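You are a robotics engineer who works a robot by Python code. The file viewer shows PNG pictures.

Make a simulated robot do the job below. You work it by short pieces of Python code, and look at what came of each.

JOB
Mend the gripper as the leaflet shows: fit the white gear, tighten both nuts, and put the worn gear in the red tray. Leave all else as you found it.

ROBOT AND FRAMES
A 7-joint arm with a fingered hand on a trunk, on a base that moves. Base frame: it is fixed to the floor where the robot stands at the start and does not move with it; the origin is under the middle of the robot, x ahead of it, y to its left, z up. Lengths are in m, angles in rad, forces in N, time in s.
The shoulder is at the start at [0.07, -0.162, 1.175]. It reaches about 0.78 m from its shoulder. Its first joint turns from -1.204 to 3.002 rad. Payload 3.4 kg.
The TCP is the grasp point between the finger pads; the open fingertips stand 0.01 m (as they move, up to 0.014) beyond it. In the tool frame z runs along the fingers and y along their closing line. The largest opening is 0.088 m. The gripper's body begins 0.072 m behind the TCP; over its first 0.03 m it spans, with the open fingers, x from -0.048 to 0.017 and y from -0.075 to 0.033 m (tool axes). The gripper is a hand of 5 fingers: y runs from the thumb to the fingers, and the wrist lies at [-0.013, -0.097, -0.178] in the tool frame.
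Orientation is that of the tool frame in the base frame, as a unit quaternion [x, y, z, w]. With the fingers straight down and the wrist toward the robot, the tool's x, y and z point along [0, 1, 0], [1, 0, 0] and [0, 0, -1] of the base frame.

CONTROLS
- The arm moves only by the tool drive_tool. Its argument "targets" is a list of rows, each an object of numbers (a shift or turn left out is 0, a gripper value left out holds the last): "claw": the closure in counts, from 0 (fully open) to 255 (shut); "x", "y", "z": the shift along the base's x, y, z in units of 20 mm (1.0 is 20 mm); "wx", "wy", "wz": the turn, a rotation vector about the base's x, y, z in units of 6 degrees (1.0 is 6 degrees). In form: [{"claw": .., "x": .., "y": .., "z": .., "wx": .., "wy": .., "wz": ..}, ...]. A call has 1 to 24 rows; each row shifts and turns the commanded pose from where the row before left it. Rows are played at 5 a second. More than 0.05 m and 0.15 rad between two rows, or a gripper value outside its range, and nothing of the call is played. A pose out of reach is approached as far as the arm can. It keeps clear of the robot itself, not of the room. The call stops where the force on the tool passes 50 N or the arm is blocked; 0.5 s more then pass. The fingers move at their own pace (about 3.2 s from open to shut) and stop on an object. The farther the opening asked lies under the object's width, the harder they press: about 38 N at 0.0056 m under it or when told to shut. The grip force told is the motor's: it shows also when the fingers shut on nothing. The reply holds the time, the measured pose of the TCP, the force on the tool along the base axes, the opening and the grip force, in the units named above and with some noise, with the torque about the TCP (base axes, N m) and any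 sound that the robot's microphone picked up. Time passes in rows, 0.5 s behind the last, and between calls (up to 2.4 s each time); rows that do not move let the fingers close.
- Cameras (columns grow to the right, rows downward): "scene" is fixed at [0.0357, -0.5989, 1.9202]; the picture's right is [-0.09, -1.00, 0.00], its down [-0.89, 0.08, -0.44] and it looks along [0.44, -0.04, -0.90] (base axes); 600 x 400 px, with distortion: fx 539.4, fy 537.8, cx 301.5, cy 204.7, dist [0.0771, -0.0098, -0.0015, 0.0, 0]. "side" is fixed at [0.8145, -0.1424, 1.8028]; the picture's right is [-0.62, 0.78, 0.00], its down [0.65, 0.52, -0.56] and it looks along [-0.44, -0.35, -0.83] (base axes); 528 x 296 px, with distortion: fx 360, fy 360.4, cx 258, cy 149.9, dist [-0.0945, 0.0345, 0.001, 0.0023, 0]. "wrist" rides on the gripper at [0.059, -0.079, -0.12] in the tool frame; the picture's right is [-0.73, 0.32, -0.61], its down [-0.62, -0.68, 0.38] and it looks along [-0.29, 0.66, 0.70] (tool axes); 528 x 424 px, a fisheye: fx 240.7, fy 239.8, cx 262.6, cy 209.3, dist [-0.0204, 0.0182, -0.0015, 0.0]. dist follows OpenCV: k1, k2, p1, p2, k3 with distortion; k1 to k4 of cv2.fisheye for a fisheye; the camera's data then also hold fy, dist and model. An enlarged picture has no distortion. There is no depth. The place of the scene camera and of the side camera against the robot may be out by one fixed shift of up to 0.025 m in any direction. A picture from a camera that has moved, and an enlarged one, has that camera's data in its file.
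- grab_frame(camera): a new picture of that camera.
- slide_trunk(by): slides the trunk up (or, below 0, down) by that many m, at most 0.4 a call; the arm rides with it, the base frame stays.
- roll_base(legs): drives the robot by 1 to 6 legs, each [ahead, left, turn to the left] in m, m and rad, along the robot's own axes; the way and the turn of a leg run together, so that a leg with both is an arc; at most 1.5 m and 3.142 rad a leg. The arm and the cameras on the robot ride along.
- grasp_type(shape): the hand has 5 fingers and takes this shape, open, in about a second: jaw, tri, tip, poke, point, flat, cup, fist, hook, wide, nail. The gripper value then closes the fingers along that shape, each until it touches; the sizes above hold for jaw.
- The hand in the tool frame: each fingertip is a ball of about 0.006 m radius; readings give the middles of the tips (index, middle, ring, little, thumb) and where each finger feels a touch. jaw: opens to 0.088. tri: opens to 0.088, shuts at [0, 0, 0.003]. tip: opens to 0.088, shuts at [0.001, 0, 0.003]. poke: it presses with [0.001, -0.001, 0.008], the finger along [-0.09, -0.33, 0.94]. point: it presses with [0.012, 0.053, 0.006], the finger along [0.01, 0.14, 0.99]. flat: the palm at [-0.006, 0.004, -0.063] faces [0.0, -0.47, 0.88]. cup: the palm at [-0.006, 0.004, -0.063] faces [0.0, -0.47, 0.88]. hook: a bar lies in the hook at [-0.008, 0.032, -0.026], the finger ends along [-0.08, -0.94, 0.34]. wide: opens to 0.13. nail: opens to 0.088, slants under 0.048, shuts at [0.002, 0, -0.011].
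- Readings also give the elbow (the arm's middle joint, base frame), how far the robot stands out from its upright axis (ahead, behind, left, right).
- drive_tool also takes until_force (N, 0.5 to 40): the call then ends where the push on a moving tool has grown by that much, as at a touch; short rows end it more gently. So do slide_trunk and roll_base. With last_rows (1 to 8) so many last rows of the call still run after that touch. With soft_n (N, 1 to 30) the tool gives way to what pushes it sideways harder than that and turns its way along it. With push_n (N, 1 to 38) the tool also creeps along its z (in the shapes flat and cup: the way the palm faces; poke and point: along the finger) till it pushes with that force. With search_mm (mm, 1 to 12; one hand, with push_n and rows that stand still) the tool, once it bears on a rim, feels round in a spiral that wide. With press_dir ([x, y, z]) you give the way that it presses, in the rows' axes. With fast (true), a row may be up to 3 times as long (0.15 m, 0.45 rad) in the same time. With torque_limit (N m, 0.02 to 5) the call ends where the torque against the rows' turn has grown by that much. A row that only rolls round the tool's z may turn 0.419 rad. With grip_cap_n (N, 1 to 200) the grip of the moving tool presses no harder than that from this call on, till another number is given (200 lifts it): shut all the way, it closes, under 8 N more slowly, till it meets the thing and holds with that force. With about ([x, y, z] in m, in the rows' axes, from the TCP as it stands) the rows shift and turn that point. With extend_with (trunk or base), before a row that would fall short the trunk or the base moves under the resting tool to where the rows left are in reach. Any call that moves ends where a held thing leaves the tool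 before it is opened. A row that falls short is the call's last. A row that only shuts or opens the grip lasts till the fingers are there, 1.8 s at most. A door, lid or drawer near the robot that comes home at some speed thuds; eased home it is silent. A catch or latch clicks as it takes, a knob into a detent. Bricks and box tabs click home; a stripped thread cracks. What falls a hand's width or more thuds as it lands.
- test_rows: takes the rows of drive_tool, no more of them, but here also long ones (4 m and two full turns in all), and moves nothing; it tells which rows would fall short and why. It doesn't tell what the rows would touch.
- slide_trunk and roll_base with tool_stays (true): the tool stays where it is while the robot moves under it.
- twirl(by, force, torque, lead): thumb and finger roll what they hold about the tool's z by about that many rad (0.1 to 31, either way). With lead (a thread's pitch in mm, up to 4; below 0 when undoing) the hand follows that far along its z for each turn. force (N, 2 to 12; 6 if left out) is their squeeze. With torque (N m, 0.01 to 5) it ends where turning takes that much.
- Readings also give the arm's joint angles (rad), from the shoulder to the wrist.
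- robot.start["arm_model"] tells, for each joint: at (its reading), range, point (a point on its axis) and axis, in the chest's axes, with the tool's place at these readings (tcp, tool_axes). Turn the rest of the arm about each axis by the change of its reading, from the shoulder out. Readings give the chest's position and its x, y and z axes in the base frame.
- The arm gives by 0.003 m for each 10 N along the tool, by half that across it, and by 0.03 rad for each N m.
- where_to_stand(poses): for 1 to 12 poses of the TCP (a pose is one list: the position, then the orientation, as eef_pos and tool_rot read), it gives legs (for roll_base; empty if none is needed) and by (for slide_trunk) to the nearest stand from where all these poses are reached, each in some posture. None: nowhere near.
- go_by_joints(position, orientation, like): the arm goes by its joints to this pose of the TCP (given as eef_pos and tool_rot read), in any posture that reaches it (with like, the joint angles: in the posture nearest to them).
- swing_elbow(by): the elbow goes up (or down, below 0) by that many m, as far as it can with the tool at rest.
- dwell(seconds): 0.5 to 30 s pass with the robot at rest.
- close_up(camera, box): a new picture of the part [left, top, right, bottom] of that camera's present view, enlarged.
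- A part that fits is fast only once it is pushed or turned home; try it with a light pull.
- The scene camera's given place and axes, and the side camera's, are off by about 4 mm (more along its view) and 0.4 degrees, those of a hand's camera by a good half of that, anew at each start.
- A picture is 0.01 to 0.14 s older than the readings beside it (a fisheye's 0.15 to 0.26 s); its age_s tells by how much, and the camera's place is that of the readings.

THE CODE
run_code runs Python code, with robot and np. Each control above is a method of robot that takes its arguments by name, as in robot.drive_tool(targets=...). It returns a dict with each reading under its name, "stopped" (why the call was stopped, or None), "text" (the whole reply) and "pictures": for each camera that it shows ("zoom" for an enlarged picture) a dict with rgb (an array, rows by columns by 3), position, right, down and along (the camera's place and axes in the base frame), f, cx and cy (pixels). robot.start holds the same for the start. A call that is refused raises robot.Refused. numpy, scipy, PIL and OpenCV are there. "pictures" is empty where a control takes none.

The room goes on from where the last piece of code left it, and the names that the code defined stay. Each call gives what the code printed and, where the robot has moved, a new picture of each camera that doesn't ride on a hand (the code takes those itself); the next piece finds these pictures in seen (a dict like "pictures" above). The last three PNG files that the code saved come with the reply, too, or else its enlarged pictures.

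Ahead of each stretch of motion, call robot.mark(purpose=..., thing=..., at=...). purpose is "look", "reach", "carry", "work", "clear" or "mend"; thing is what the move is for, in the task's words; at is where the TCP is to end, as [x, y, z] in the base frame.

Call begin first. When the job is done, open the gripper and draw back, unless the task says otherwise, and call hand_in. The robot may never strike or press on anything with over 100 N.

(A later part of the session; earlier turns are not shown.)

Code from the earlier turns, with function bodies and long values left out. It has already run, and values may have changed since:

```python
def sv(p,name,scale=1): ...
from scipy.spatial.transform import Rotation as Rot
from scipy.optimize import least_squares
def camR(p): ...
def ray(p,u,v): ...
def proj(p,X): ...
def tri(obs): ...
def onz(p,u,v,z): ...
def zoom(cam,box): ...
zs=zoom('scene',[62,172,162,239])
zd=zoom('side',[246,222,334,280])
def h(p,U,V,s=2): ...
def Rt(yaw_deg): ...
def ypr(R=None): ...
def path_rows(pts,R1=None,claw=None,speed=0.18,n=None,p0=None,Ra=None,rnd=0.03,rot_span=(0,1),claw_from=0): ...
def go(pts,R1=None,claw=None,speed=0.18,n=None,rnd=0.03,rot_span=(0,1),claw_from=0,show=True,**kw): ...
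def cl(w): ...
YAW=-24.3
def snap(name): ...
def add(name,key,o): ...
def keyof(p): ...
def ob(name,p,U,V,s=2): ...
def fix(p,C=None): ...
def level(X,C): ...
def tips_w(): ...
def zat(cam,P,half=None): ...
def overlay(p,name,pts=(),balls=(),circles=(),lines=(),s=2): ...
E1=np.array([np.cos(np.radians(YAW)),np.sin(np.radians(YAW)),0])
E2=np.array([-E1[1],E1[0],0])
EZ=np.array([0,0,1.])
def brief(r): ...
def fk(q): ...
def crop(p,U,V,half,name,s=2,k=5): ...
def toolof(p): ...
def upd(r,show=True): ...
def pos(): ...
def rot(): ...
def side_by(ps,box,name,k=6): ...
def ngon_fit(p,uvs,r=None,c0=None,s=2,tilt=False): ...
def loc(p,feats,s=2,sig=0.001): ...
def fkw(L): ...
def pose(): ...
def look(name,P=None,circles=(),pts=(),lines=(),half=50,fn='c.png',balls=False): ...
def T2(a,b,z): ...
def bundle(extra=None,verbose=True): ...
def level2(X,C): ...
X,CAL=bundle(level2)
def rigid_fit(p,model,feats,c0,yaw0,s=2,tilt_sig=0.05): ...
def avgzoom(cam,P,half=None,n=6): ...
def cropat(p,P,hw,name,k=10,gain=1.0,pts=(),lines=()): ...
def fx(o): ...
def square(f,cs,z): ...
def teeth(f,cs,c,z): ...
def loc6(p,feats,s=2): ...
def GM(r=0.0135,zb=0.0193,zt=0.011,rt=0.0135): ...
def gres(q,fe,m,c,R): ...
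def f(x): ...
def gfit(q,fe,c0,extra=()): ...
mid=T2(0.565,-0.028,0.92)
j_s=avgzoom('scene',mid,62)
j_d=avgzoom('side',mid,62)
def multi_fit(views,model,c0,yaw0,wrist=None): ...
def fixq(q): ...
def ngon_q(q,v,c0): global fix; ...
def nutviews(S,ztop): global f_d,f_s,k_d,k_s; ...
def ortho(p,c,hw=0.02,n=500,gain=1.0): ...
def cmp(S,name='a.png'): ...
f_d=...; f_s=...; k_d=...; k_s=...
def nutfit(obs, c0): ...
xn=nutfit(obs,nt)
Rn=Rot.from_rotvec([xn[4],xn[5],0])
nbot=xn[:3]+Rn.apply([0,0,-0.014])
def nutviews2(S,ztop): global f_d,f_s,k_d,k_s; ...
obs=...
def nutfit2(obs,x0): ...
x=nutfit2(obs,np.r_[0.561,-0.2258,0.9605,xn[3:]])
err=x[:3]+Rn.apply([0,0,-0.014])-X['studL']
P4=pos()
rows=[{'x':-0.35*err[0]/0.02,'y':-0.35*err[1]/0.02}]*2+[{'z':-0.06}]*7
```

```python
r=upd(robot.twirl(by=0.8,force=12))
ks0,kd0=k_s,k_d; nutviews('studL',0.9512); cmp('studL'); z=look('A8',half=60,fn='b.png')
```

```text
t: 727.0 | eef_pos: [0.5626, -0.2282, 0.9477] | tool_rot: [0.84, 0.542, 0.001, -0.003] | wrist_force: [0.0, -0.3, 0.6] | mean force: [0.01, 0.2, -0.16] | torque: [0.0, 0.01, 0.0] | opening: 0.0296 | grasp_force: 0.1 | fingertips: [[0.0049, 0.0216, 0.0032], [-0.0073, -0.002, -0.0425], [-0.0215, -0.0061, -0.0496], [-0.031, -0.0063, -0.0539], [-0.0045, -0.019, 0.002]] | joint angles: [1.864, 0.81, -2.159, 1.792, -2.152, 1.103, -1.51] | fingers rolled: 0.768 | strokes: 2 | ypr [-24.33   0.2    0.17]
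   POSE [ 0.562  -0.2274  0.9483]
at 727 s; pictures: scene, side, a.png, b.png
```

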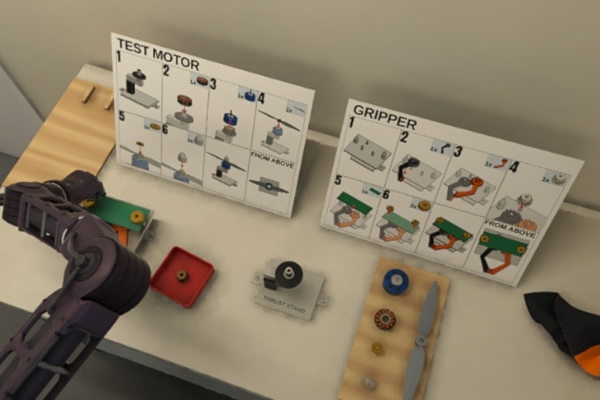

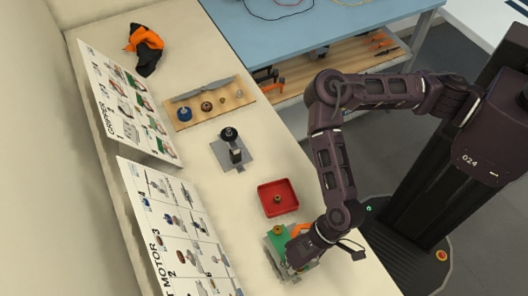

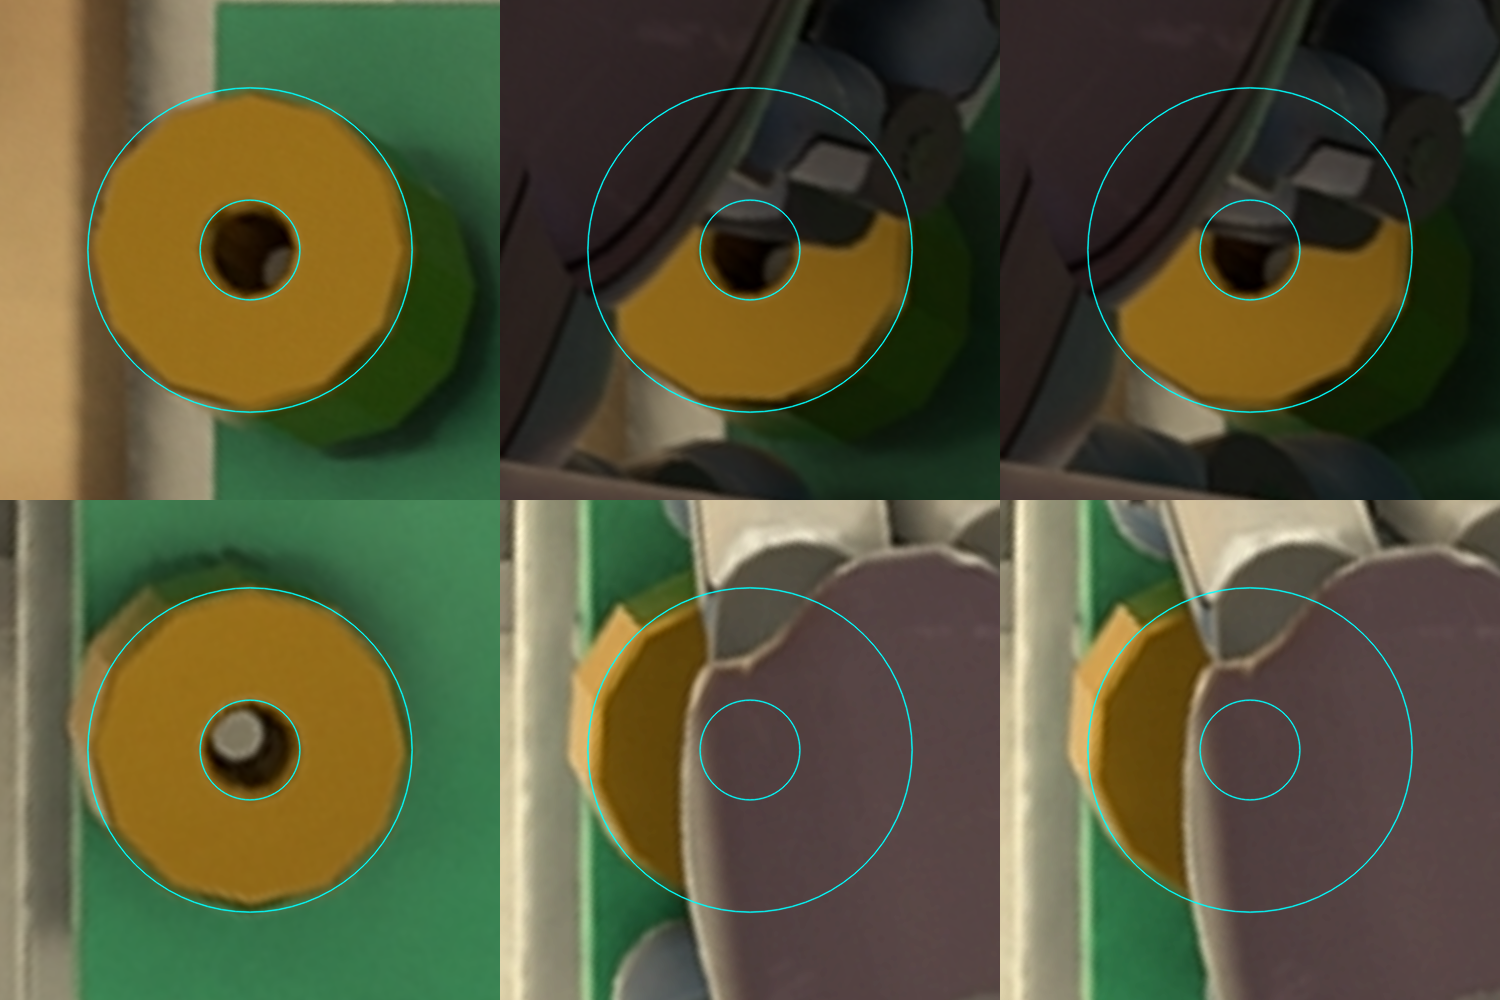

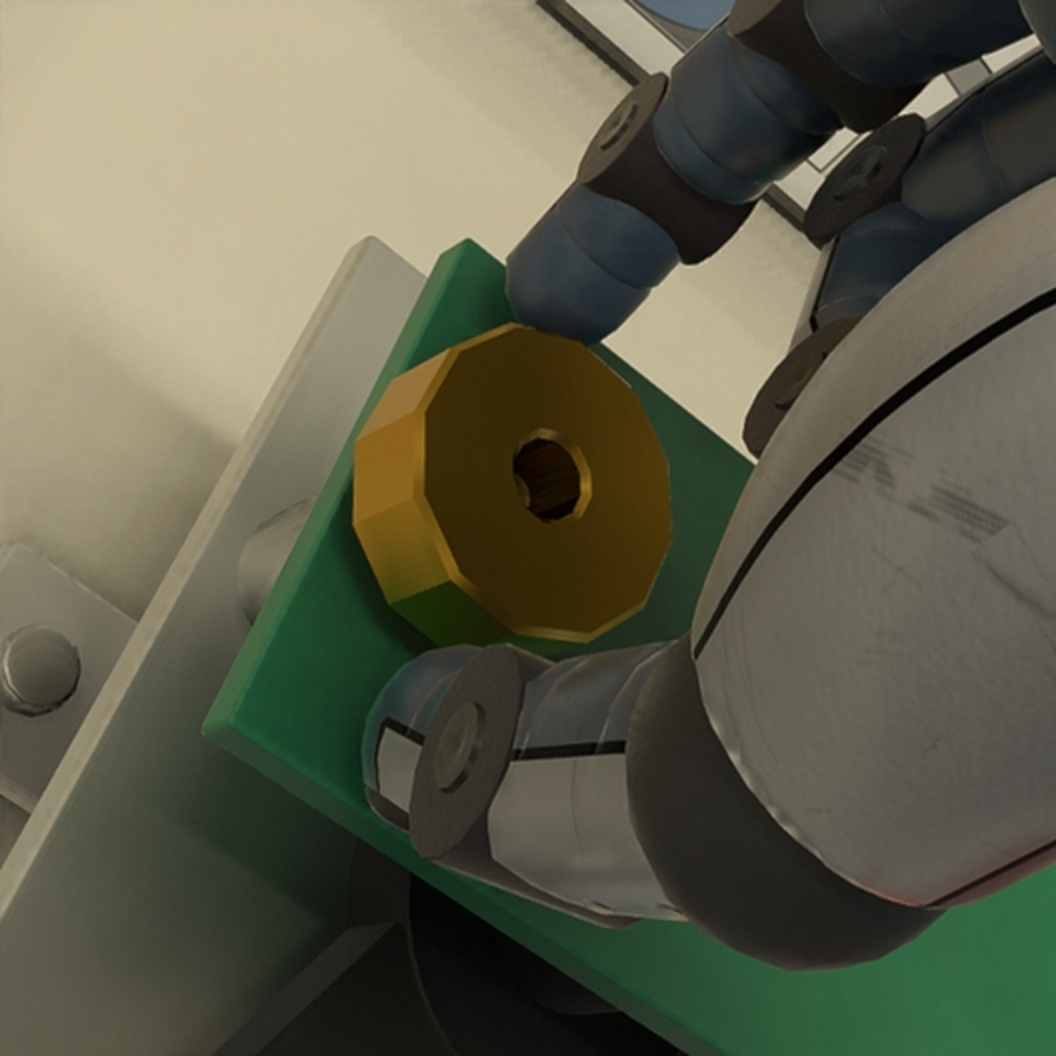

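```python
def e12(P): return np.array([P@E1,P@E2,P[2]])
el,e=tri([h(fix(j_s),385,426),h(fix(j_d),657,373)]); print('black elbow inner',e12(el),e)
zj=el[2]
for n,(p,U,V) in dict(b_elbow=(j_d,675,415),b_tip=(j_d,800,268),b_pad=(j_d,779,231),o_pad=(j_d,711,128),b_elbow0=(zd,814,335),b_tip0=(zd,927,141),b_pad0=(zd,897,101),o_pad0=(zd,890,93)).items(): print(n,e12(onz(*h(fix(p),U,V),zj)))
j_d2=avgzoom('side',mid,62,2); sv(j_d2,'b.png',2)
z=zat('wrist',T2(0.53,-0.02,0.92),85); overlay(z,'c.png',pts=[onz(*h(fix(j_d),U,V),zj) for U,V in((675,415),(800,268),(779,231),(711,128))])
```

```text
black elbow inner [0.5432 0.0111 0.9206] [0.0002, 0.0002]
b_elbow [0.5451 0.0242 0.9206]
b_tip [0.4873 0.0039 0.9206]
b_pad [ 0.4864 -0.0087  0.9206]
o_pad [ 0.4867 -0.0462  0.9206]
b_elbow0 [0.5402 0.0156 0.9206]
b_tip0 [ 0.4873 -0.0135  0.9206]
b_pad0 [ 0.4882 -0.026   0.9206]
o_pad0 [ 0.4886 -0.0287  0.9206]
at 727 s; pictures: b.png, c.png
```

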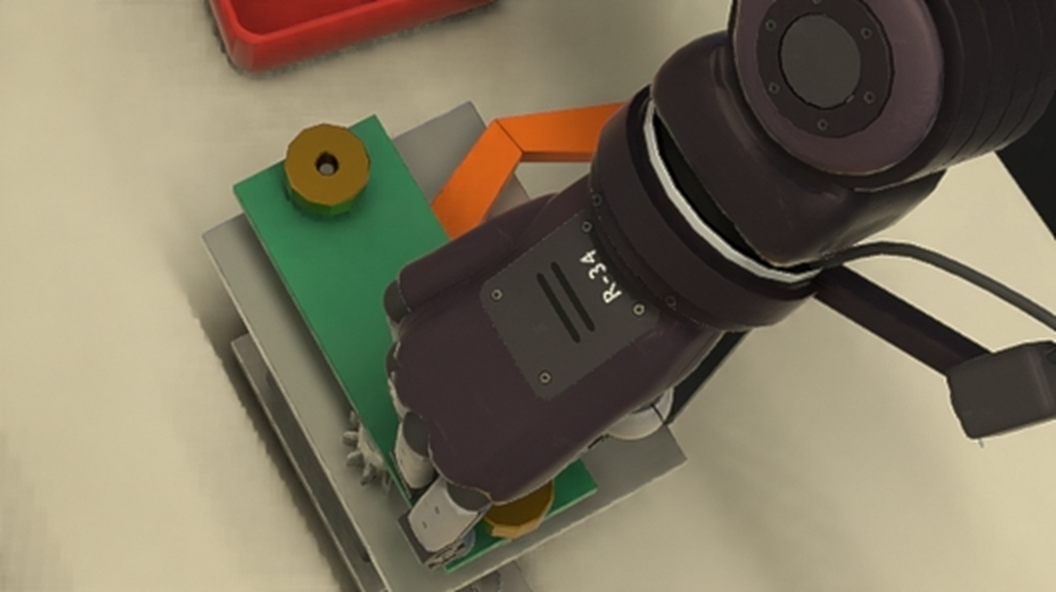

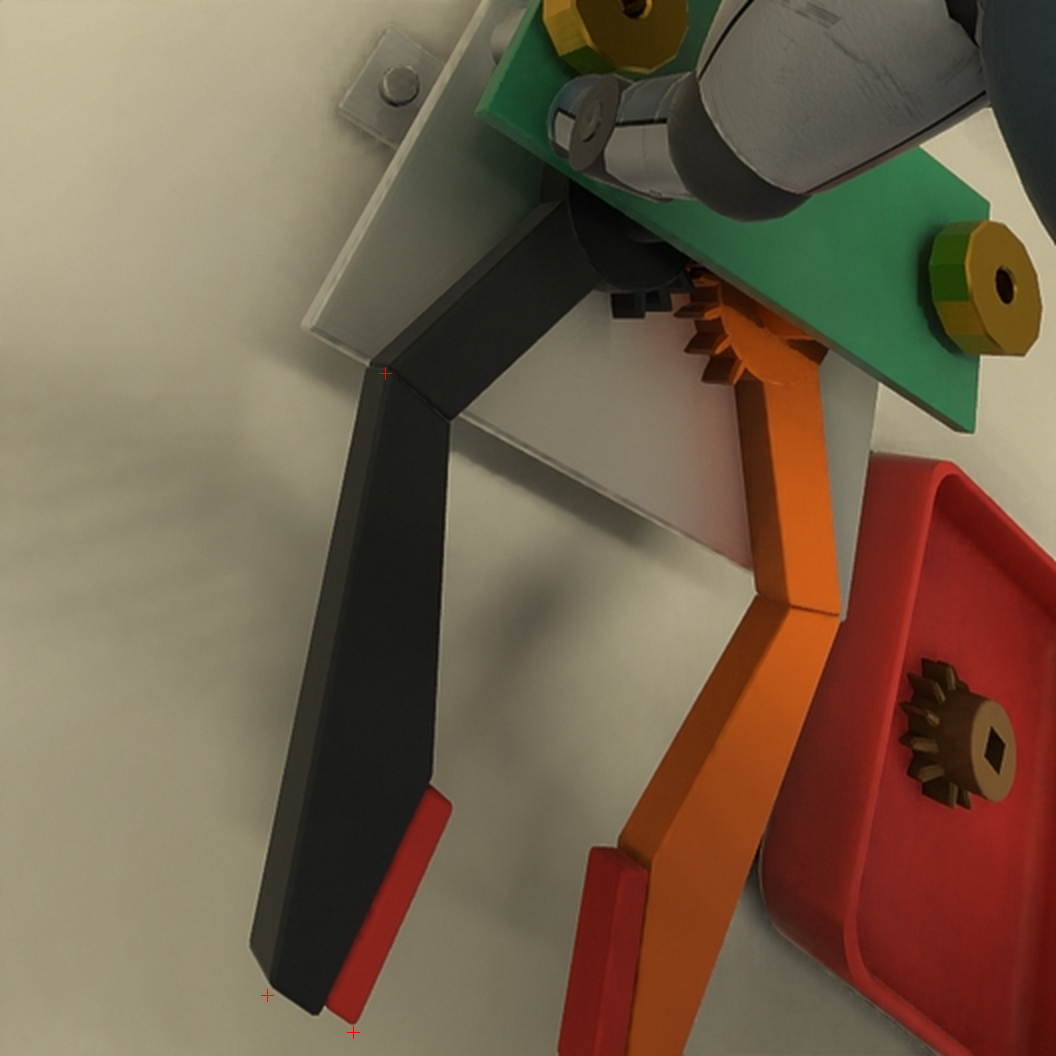

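```python
s0=T2(0.507,0.031,0.9198); s1=T2(0.507,0.0078,0.9198)
robot.mark(purpose='mend',thing="gripper's jaws",at=list(s1))
pts=[pos()+[0,0,0.032],s0+[0,0,0.055],s0]
rows=path_rows(pts,Rt(YAW),speed=0.09,rnd=0.02,claw=cl(0.005),claw_from=5)
t=robot.test_rows(targets=rows)['text']; print(len(rows),t)
if t.startswith('every'):
    r=upd(robot.drive_tool(targets=rows,grip_cap_n=5))
    if not r['stopped']:
        go([s1],n=8,until_force=2.0)
z=zat('wrist',T2(0.52,-0.02,0.92),90); sv(z,'c.png',2)
j_d2=avgzoom('side',mid,62,2); sv(j_d2,'b.png',2); j_s2=avgzoom('scene',mid,62,2); sv(j_s2,'a.png',2)
```

```text
15 every row is in reach
fingertips at the last pose, as now bent (base frame): [[0.496, -0.185, 0.915], [0.47, -0.186, 0.96], [0.46, -0.197, 0.967], [0.456, -0.206, 0.972], [0.455, -0.177, 0.916]]
t: 730.4 | eef_pos: [0.4736, -0.1827, 0.9187] | tool_rot: [0.84, 0.542, 0.001, 0.001] | wrist_force: [-0.5, 0.6, 0.0] | torque: [0.0, 0.02, -0.01] | opening: 0.0055 | grasp_force: 0.0 | fingertips: [[0.0013, 0.0078, 0.0031], [-0.0078, -0.0031, -0.04], [-0.0211, -0.0061, -0.0461], [-0.031, -0.0073, -0.0523], [-0.0003, -0.009, 0.0017]] | joint angles: [1.864, 0.792, -2.246, 2.171, -2.332, 1.286, -1.119] | ypr [-24.41  -0.26   0.09]
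   POSE [ 0.4748 -0.1811  0.9201]
t: 732.6 | eef_pos: [0.4666, -0.2, 0.9191] | tool_rot: [0.84, 0.542, 0.001, 0.001] | wrist_force: [0.0, 0.2, 0.0] | torque: [-0.03, 0.01, 0.02] | opening: 0.0054 | grasp_force: 0.0 | fingertips: [[0.0013, 0.0078, 0.0031], [-0.0078, -0.0031, -0.04], [-0.0211, -0.0061, -0.0461], [-0.031, -0.0073, -0.0523], [-0.0003, -0.009, 0.0017]] | joint angles: [1.878, 0.867, -2.271, 2.203, -2.363, 1.274, -1.152] | ypr [-24.44  -0.28   0.01]
   POSE [ 0.4669 -0.2005  0.9196]
at 733 s; pictures: scene, side, c.png, b.png, a.png
```

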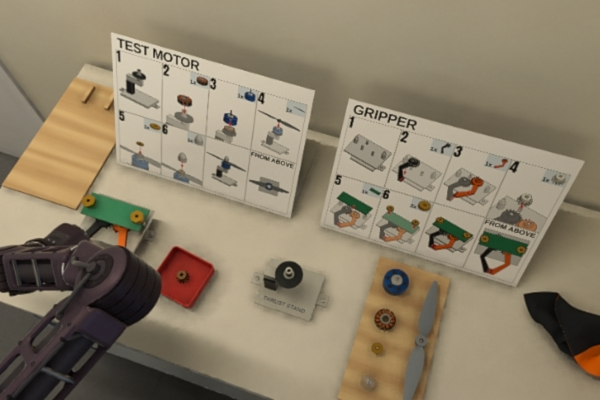

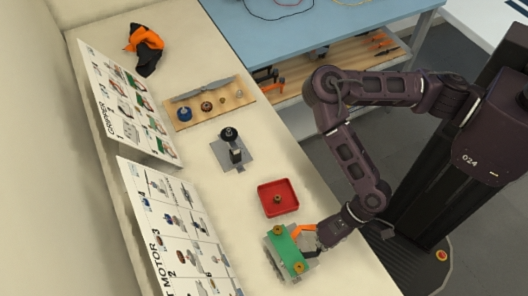

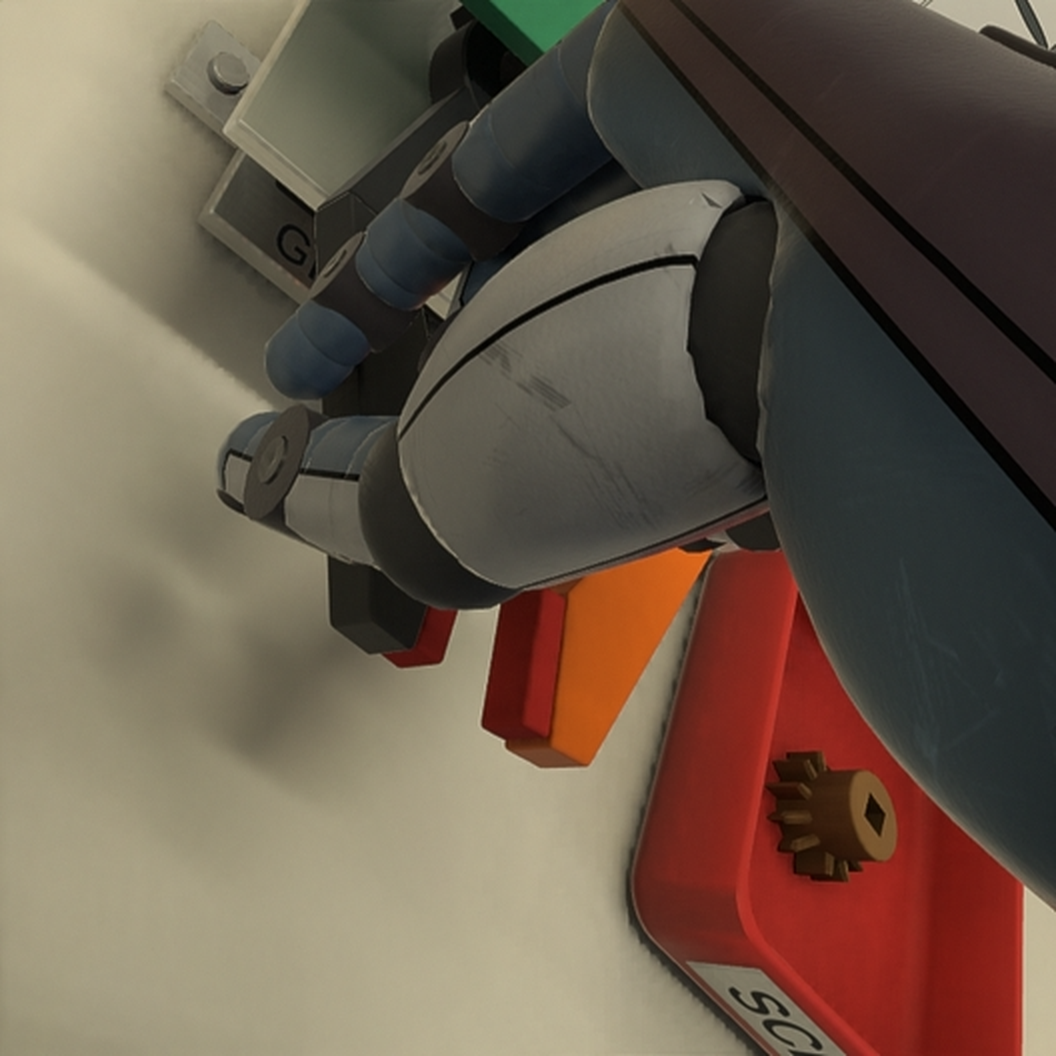

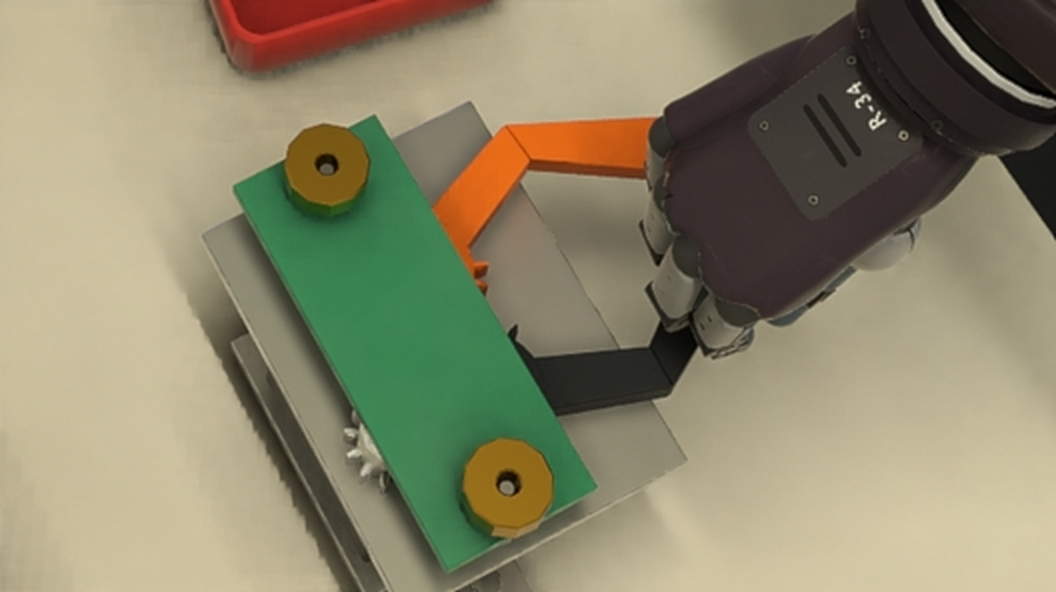

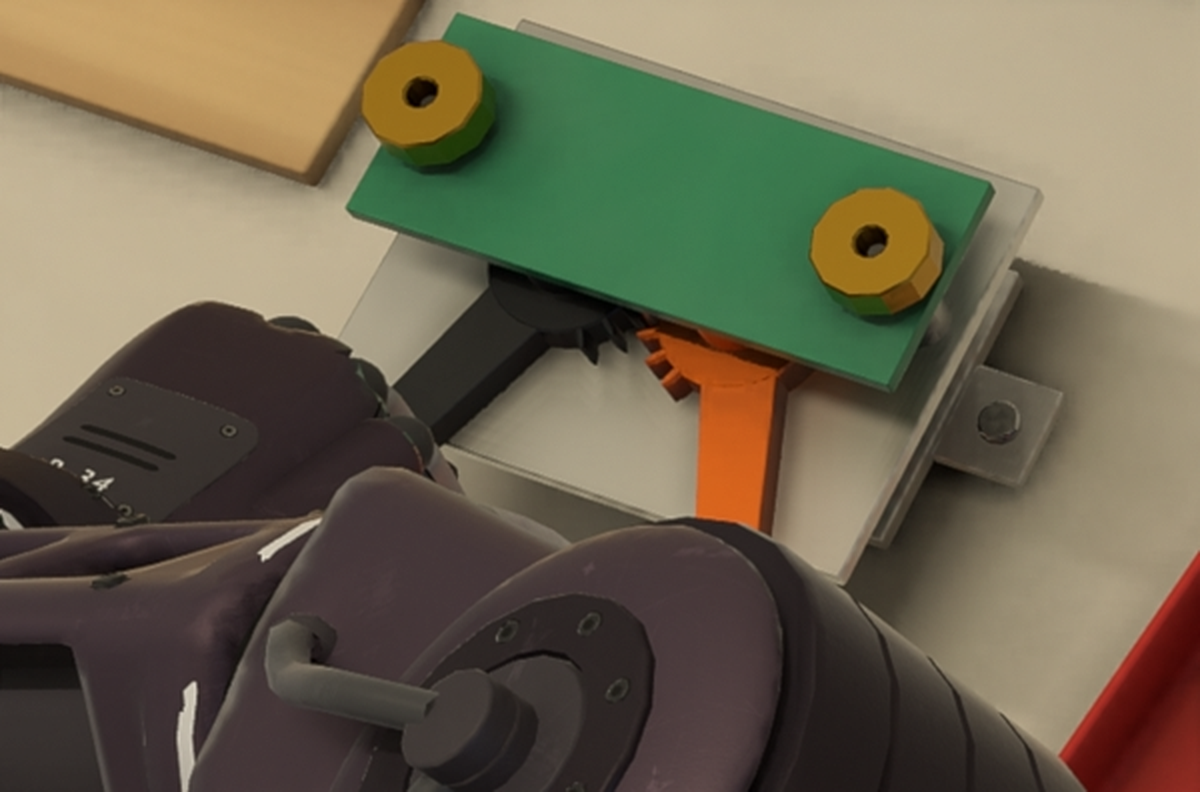

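```python
bp_=e12(onz(*h(fix(z),440,663),zj)); op_=e12(onz(*h(fix(z),521,726),zj)); print(bp_,op_,e12(pos()))
for n,(p,U,V) in dict(b_el=(j_d2,671,386),o_el=(j_d2,506,126),o_el0=(zd,633,41),o_el_open=(j_d,497,120)).items(): print(n,e12(onz(*h(fix(p),U,V),zj)))
gap=bp_[1]-op_[1]; step=float(np.clip((gap-0.0015)/2*0.73,0,0.006)); print(gap,step)
go([pos()-step*E2],n=4,until_force=2.0)
z=zat('wrist',T2(0.52,-0.02,0.92),90); sv(z,'c.png',2)
```

```text
[ 0.4882 -0.023   0.9206] [ 0.4875 -0.0388  0.9206] [0.5081 0.0094 0.9196]
b_el [0.5415 0.0164 0.9206]
o_el [ 0.5431 -0.0761  0.9206]
o_el0 [ 0.5404 -0.0713  0.9206]
o_el_open [ 0.5446 -0.079   0.9206]
0.015885507973046237 0.005250710410161876
t: 734.2 | eef_pos: [0.4633, -0.2049, 0.918] | tool_rot: [0.84, 0.542, 0.001, 0.001] | wrist_force: [0.4, 0.6, -0.2] | torque: [-0.02, 0.03, -0.03] | opening: 0.0054 | grasp_force: 0.1 | fingertips: [[0.0013, 0.0078, 0.0031], [-0.0078, -0.0031, -0.04], [-0.0211, -0.0061, -0.0461], [-0.031, -0.0073, -0.0523], [-0.0003, -0.009, 0.0017]] | joint angles: [1.88, 0.887, -2.278, 2.217, -2.374, 1.274, -1.155] | ypr [-24.43  -0.28   0.03]
   POSE [ 0.4628 -0.2045  0.9185]
at 734 s; pictures: scene, side, c.png
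```

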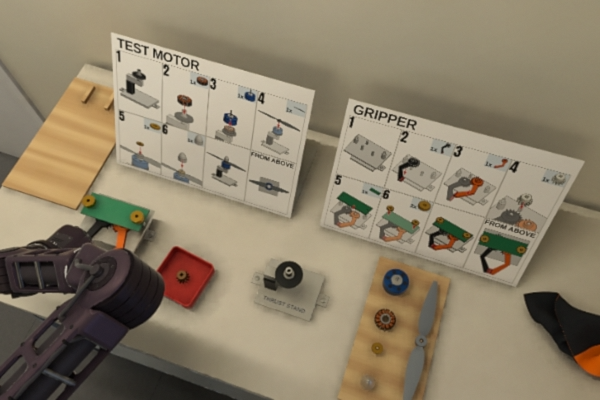

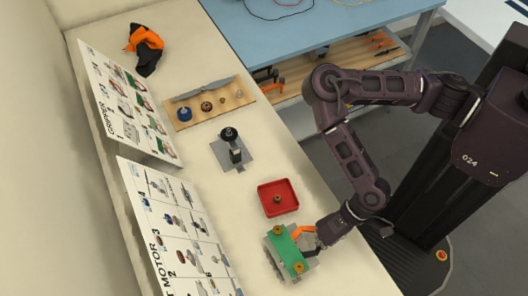

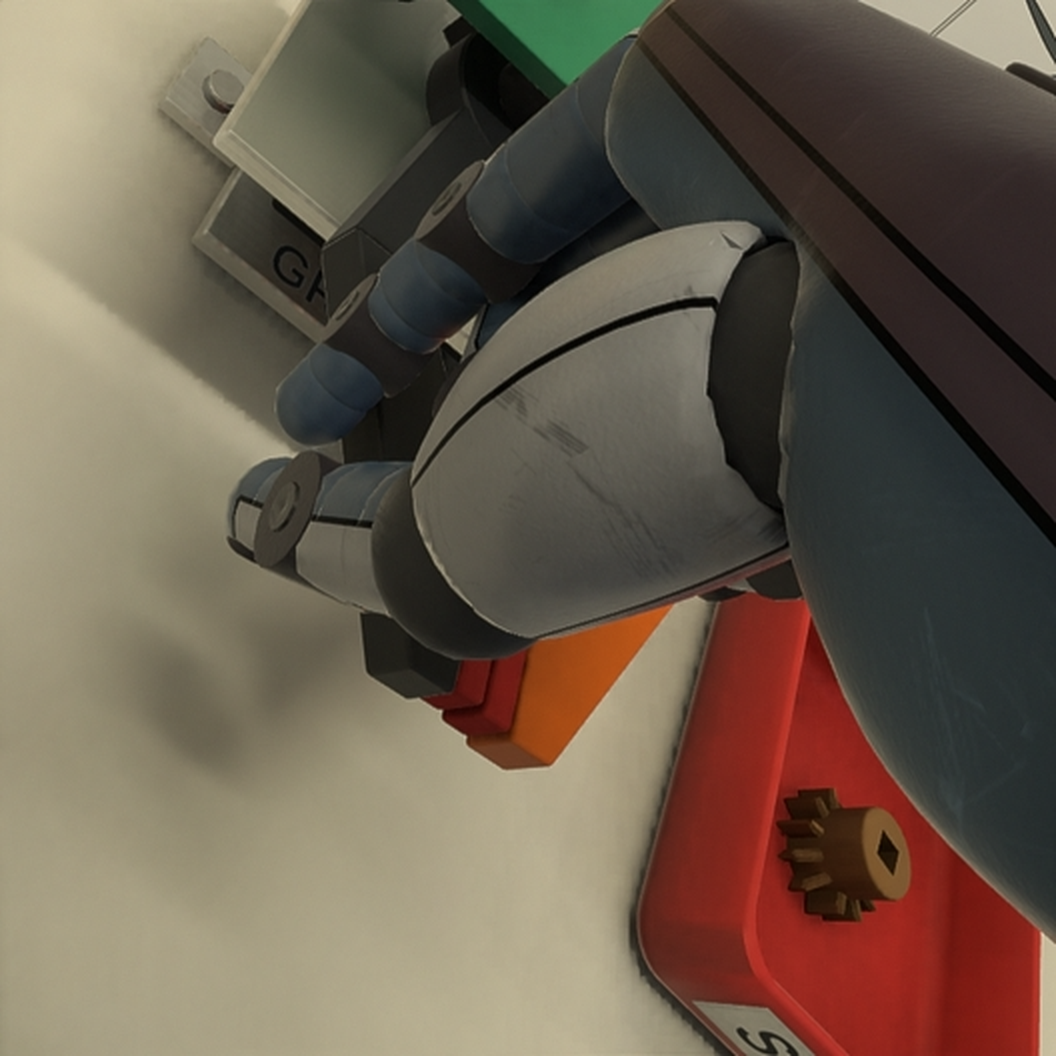

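```python
print(e12(onz(*h(fix(z),482,704),zj)),e12(onz(*h(fix(z),478,718),zj)))
end=np.array([0.47,-0.03,1.06])
pts=[pos()+0.025*E2+0.004*EZ,pos()+0.04*E2+0.08*EZ,end]
rows=path_rows(pts,Rt(-8),speed=0.15,rnd=0.03,claw=0,claw_from=6,rot_span=(0.3,1))
t=robot.test_rows(targets=rows)['text']; print(len(rows),t)
if t.startswith('every'):
    robot.mark(purpose='clear',thing='gripper',at=list(end))
    upd(robot.drive_tool(targets=rows+[{},{}]))
j_d2=avgzoom('side',mid-0.03*E2,80,3); sv(j_d2,'b.png',2); j_s2=avgzoom('scene',mid-0.05*E2-0.02*E1,100,3); sv(j_s2,'a.png',2)
f1=zoom('scene',[62,172,162,239]); f2=zoom('side',[246,222,334,280])
sv(np.vstack([np.hstack([ortho(p,np.r_[X[S][:2],0.9512],n=350) for p in (zs,f1,zd,f2)]) for S in('studL','studR')]),'c.png')
```

```text
[ 0.4873 -0.0301  0.9206] [ 0.4854 -0.03    0.9206]
13 every row is in reach
fingertips at the last pose, as now bent (base frame): [[0.478, -0.031, 1.057], [0.466, -0.039, 1.1], [0.461, -0.051, 1.106], [0.459, -0.06, 1.112], [0.461, -0.03, 1.058]]
t: 737.4 | eef_pos: [0.4718, -0.0312, 1.0599] | tool_rot: [0.754, 0.656, 0.0, 0.001] | wrist_force: [-0.1, 0.9, -0.2] | mean force: [-0.27, 0.36, -0.11] | torque: [0.01, 0.01, 0.0] | opening: 0.0823 | grasp_force: 0.0 | fingertips: [[-0.0001, 0.0493, 0.0023], [-0.0078, -0.0031, -0.04], [-0.0211, -0.0061, -0.0461], [-0.031, -0.0073, -0.0523], [0.0001, -0.0507, 0.001]] | joint angles: [2.201, 0.421, -2.065, 2.101, -1.834, 1.237, -1.293] | ypr [-8.1  -0.14 -0.15]
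   POSE [ 0.4711 -0.0313  1.0598]
at 737 s; pictures: scene, side, b.png, a.png, c.png
```

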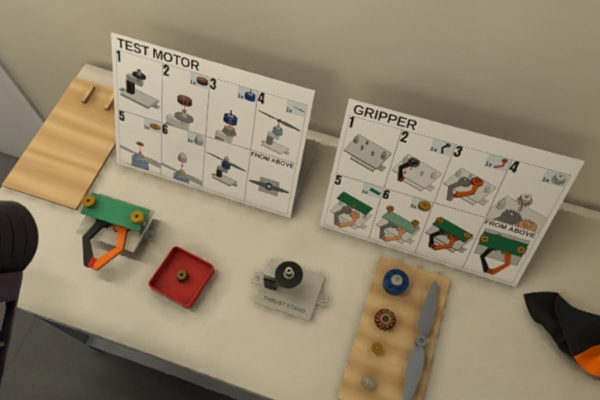

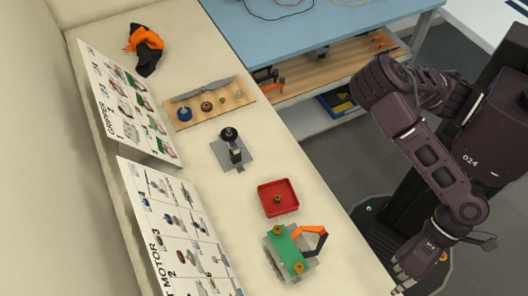

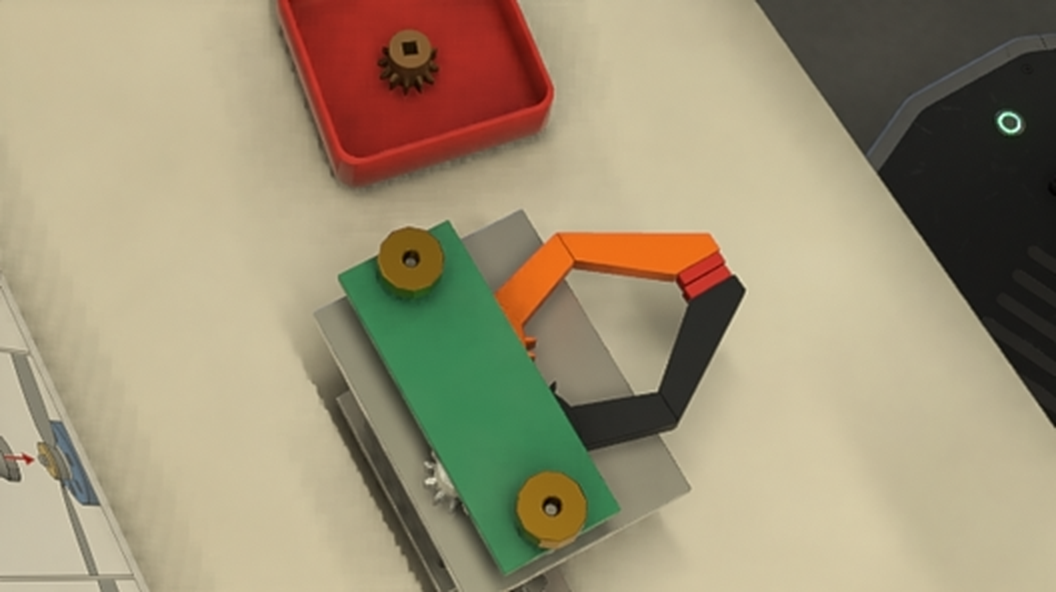

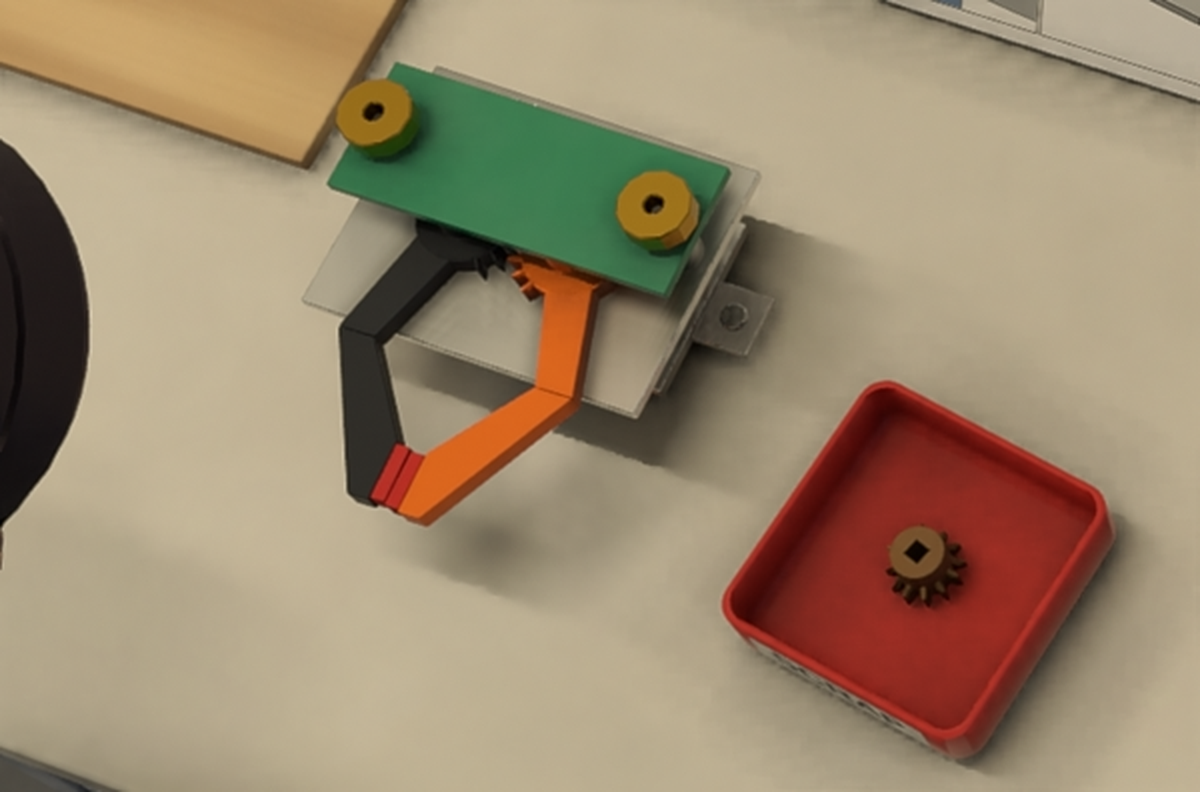

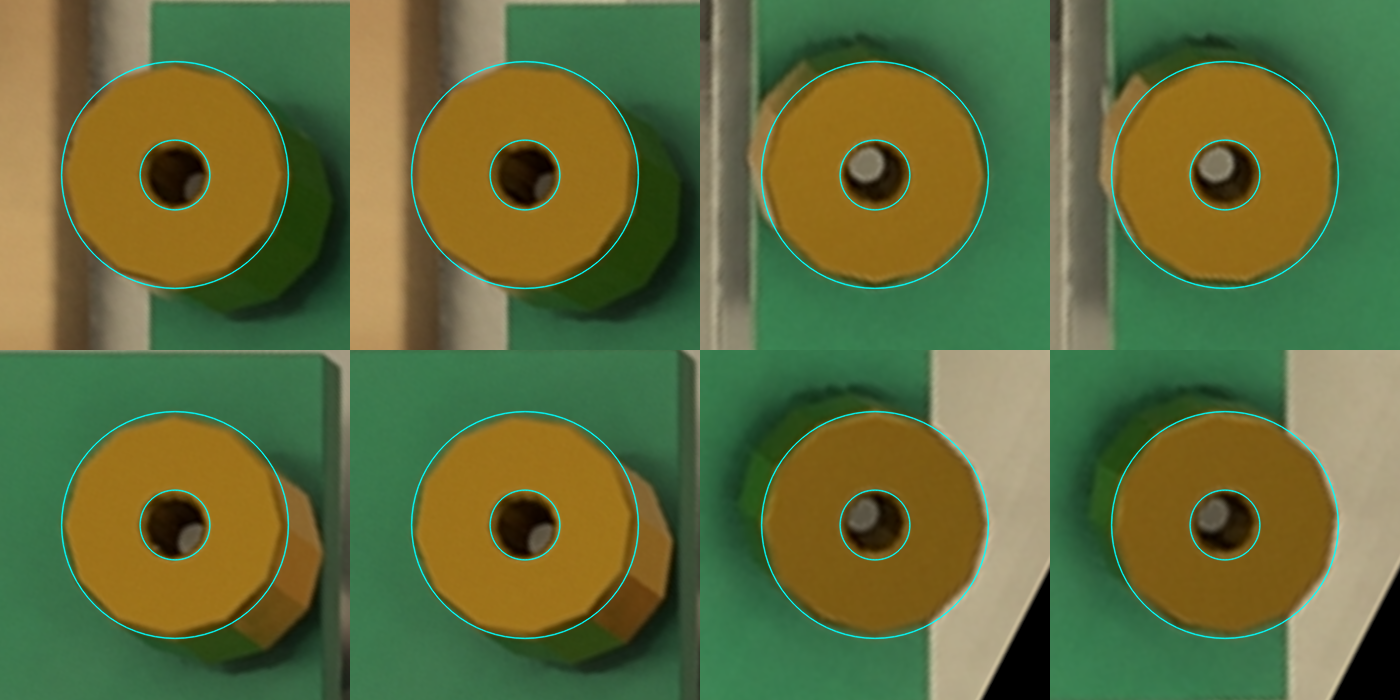

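Request:
hand_in()

```text
Handed in.
```

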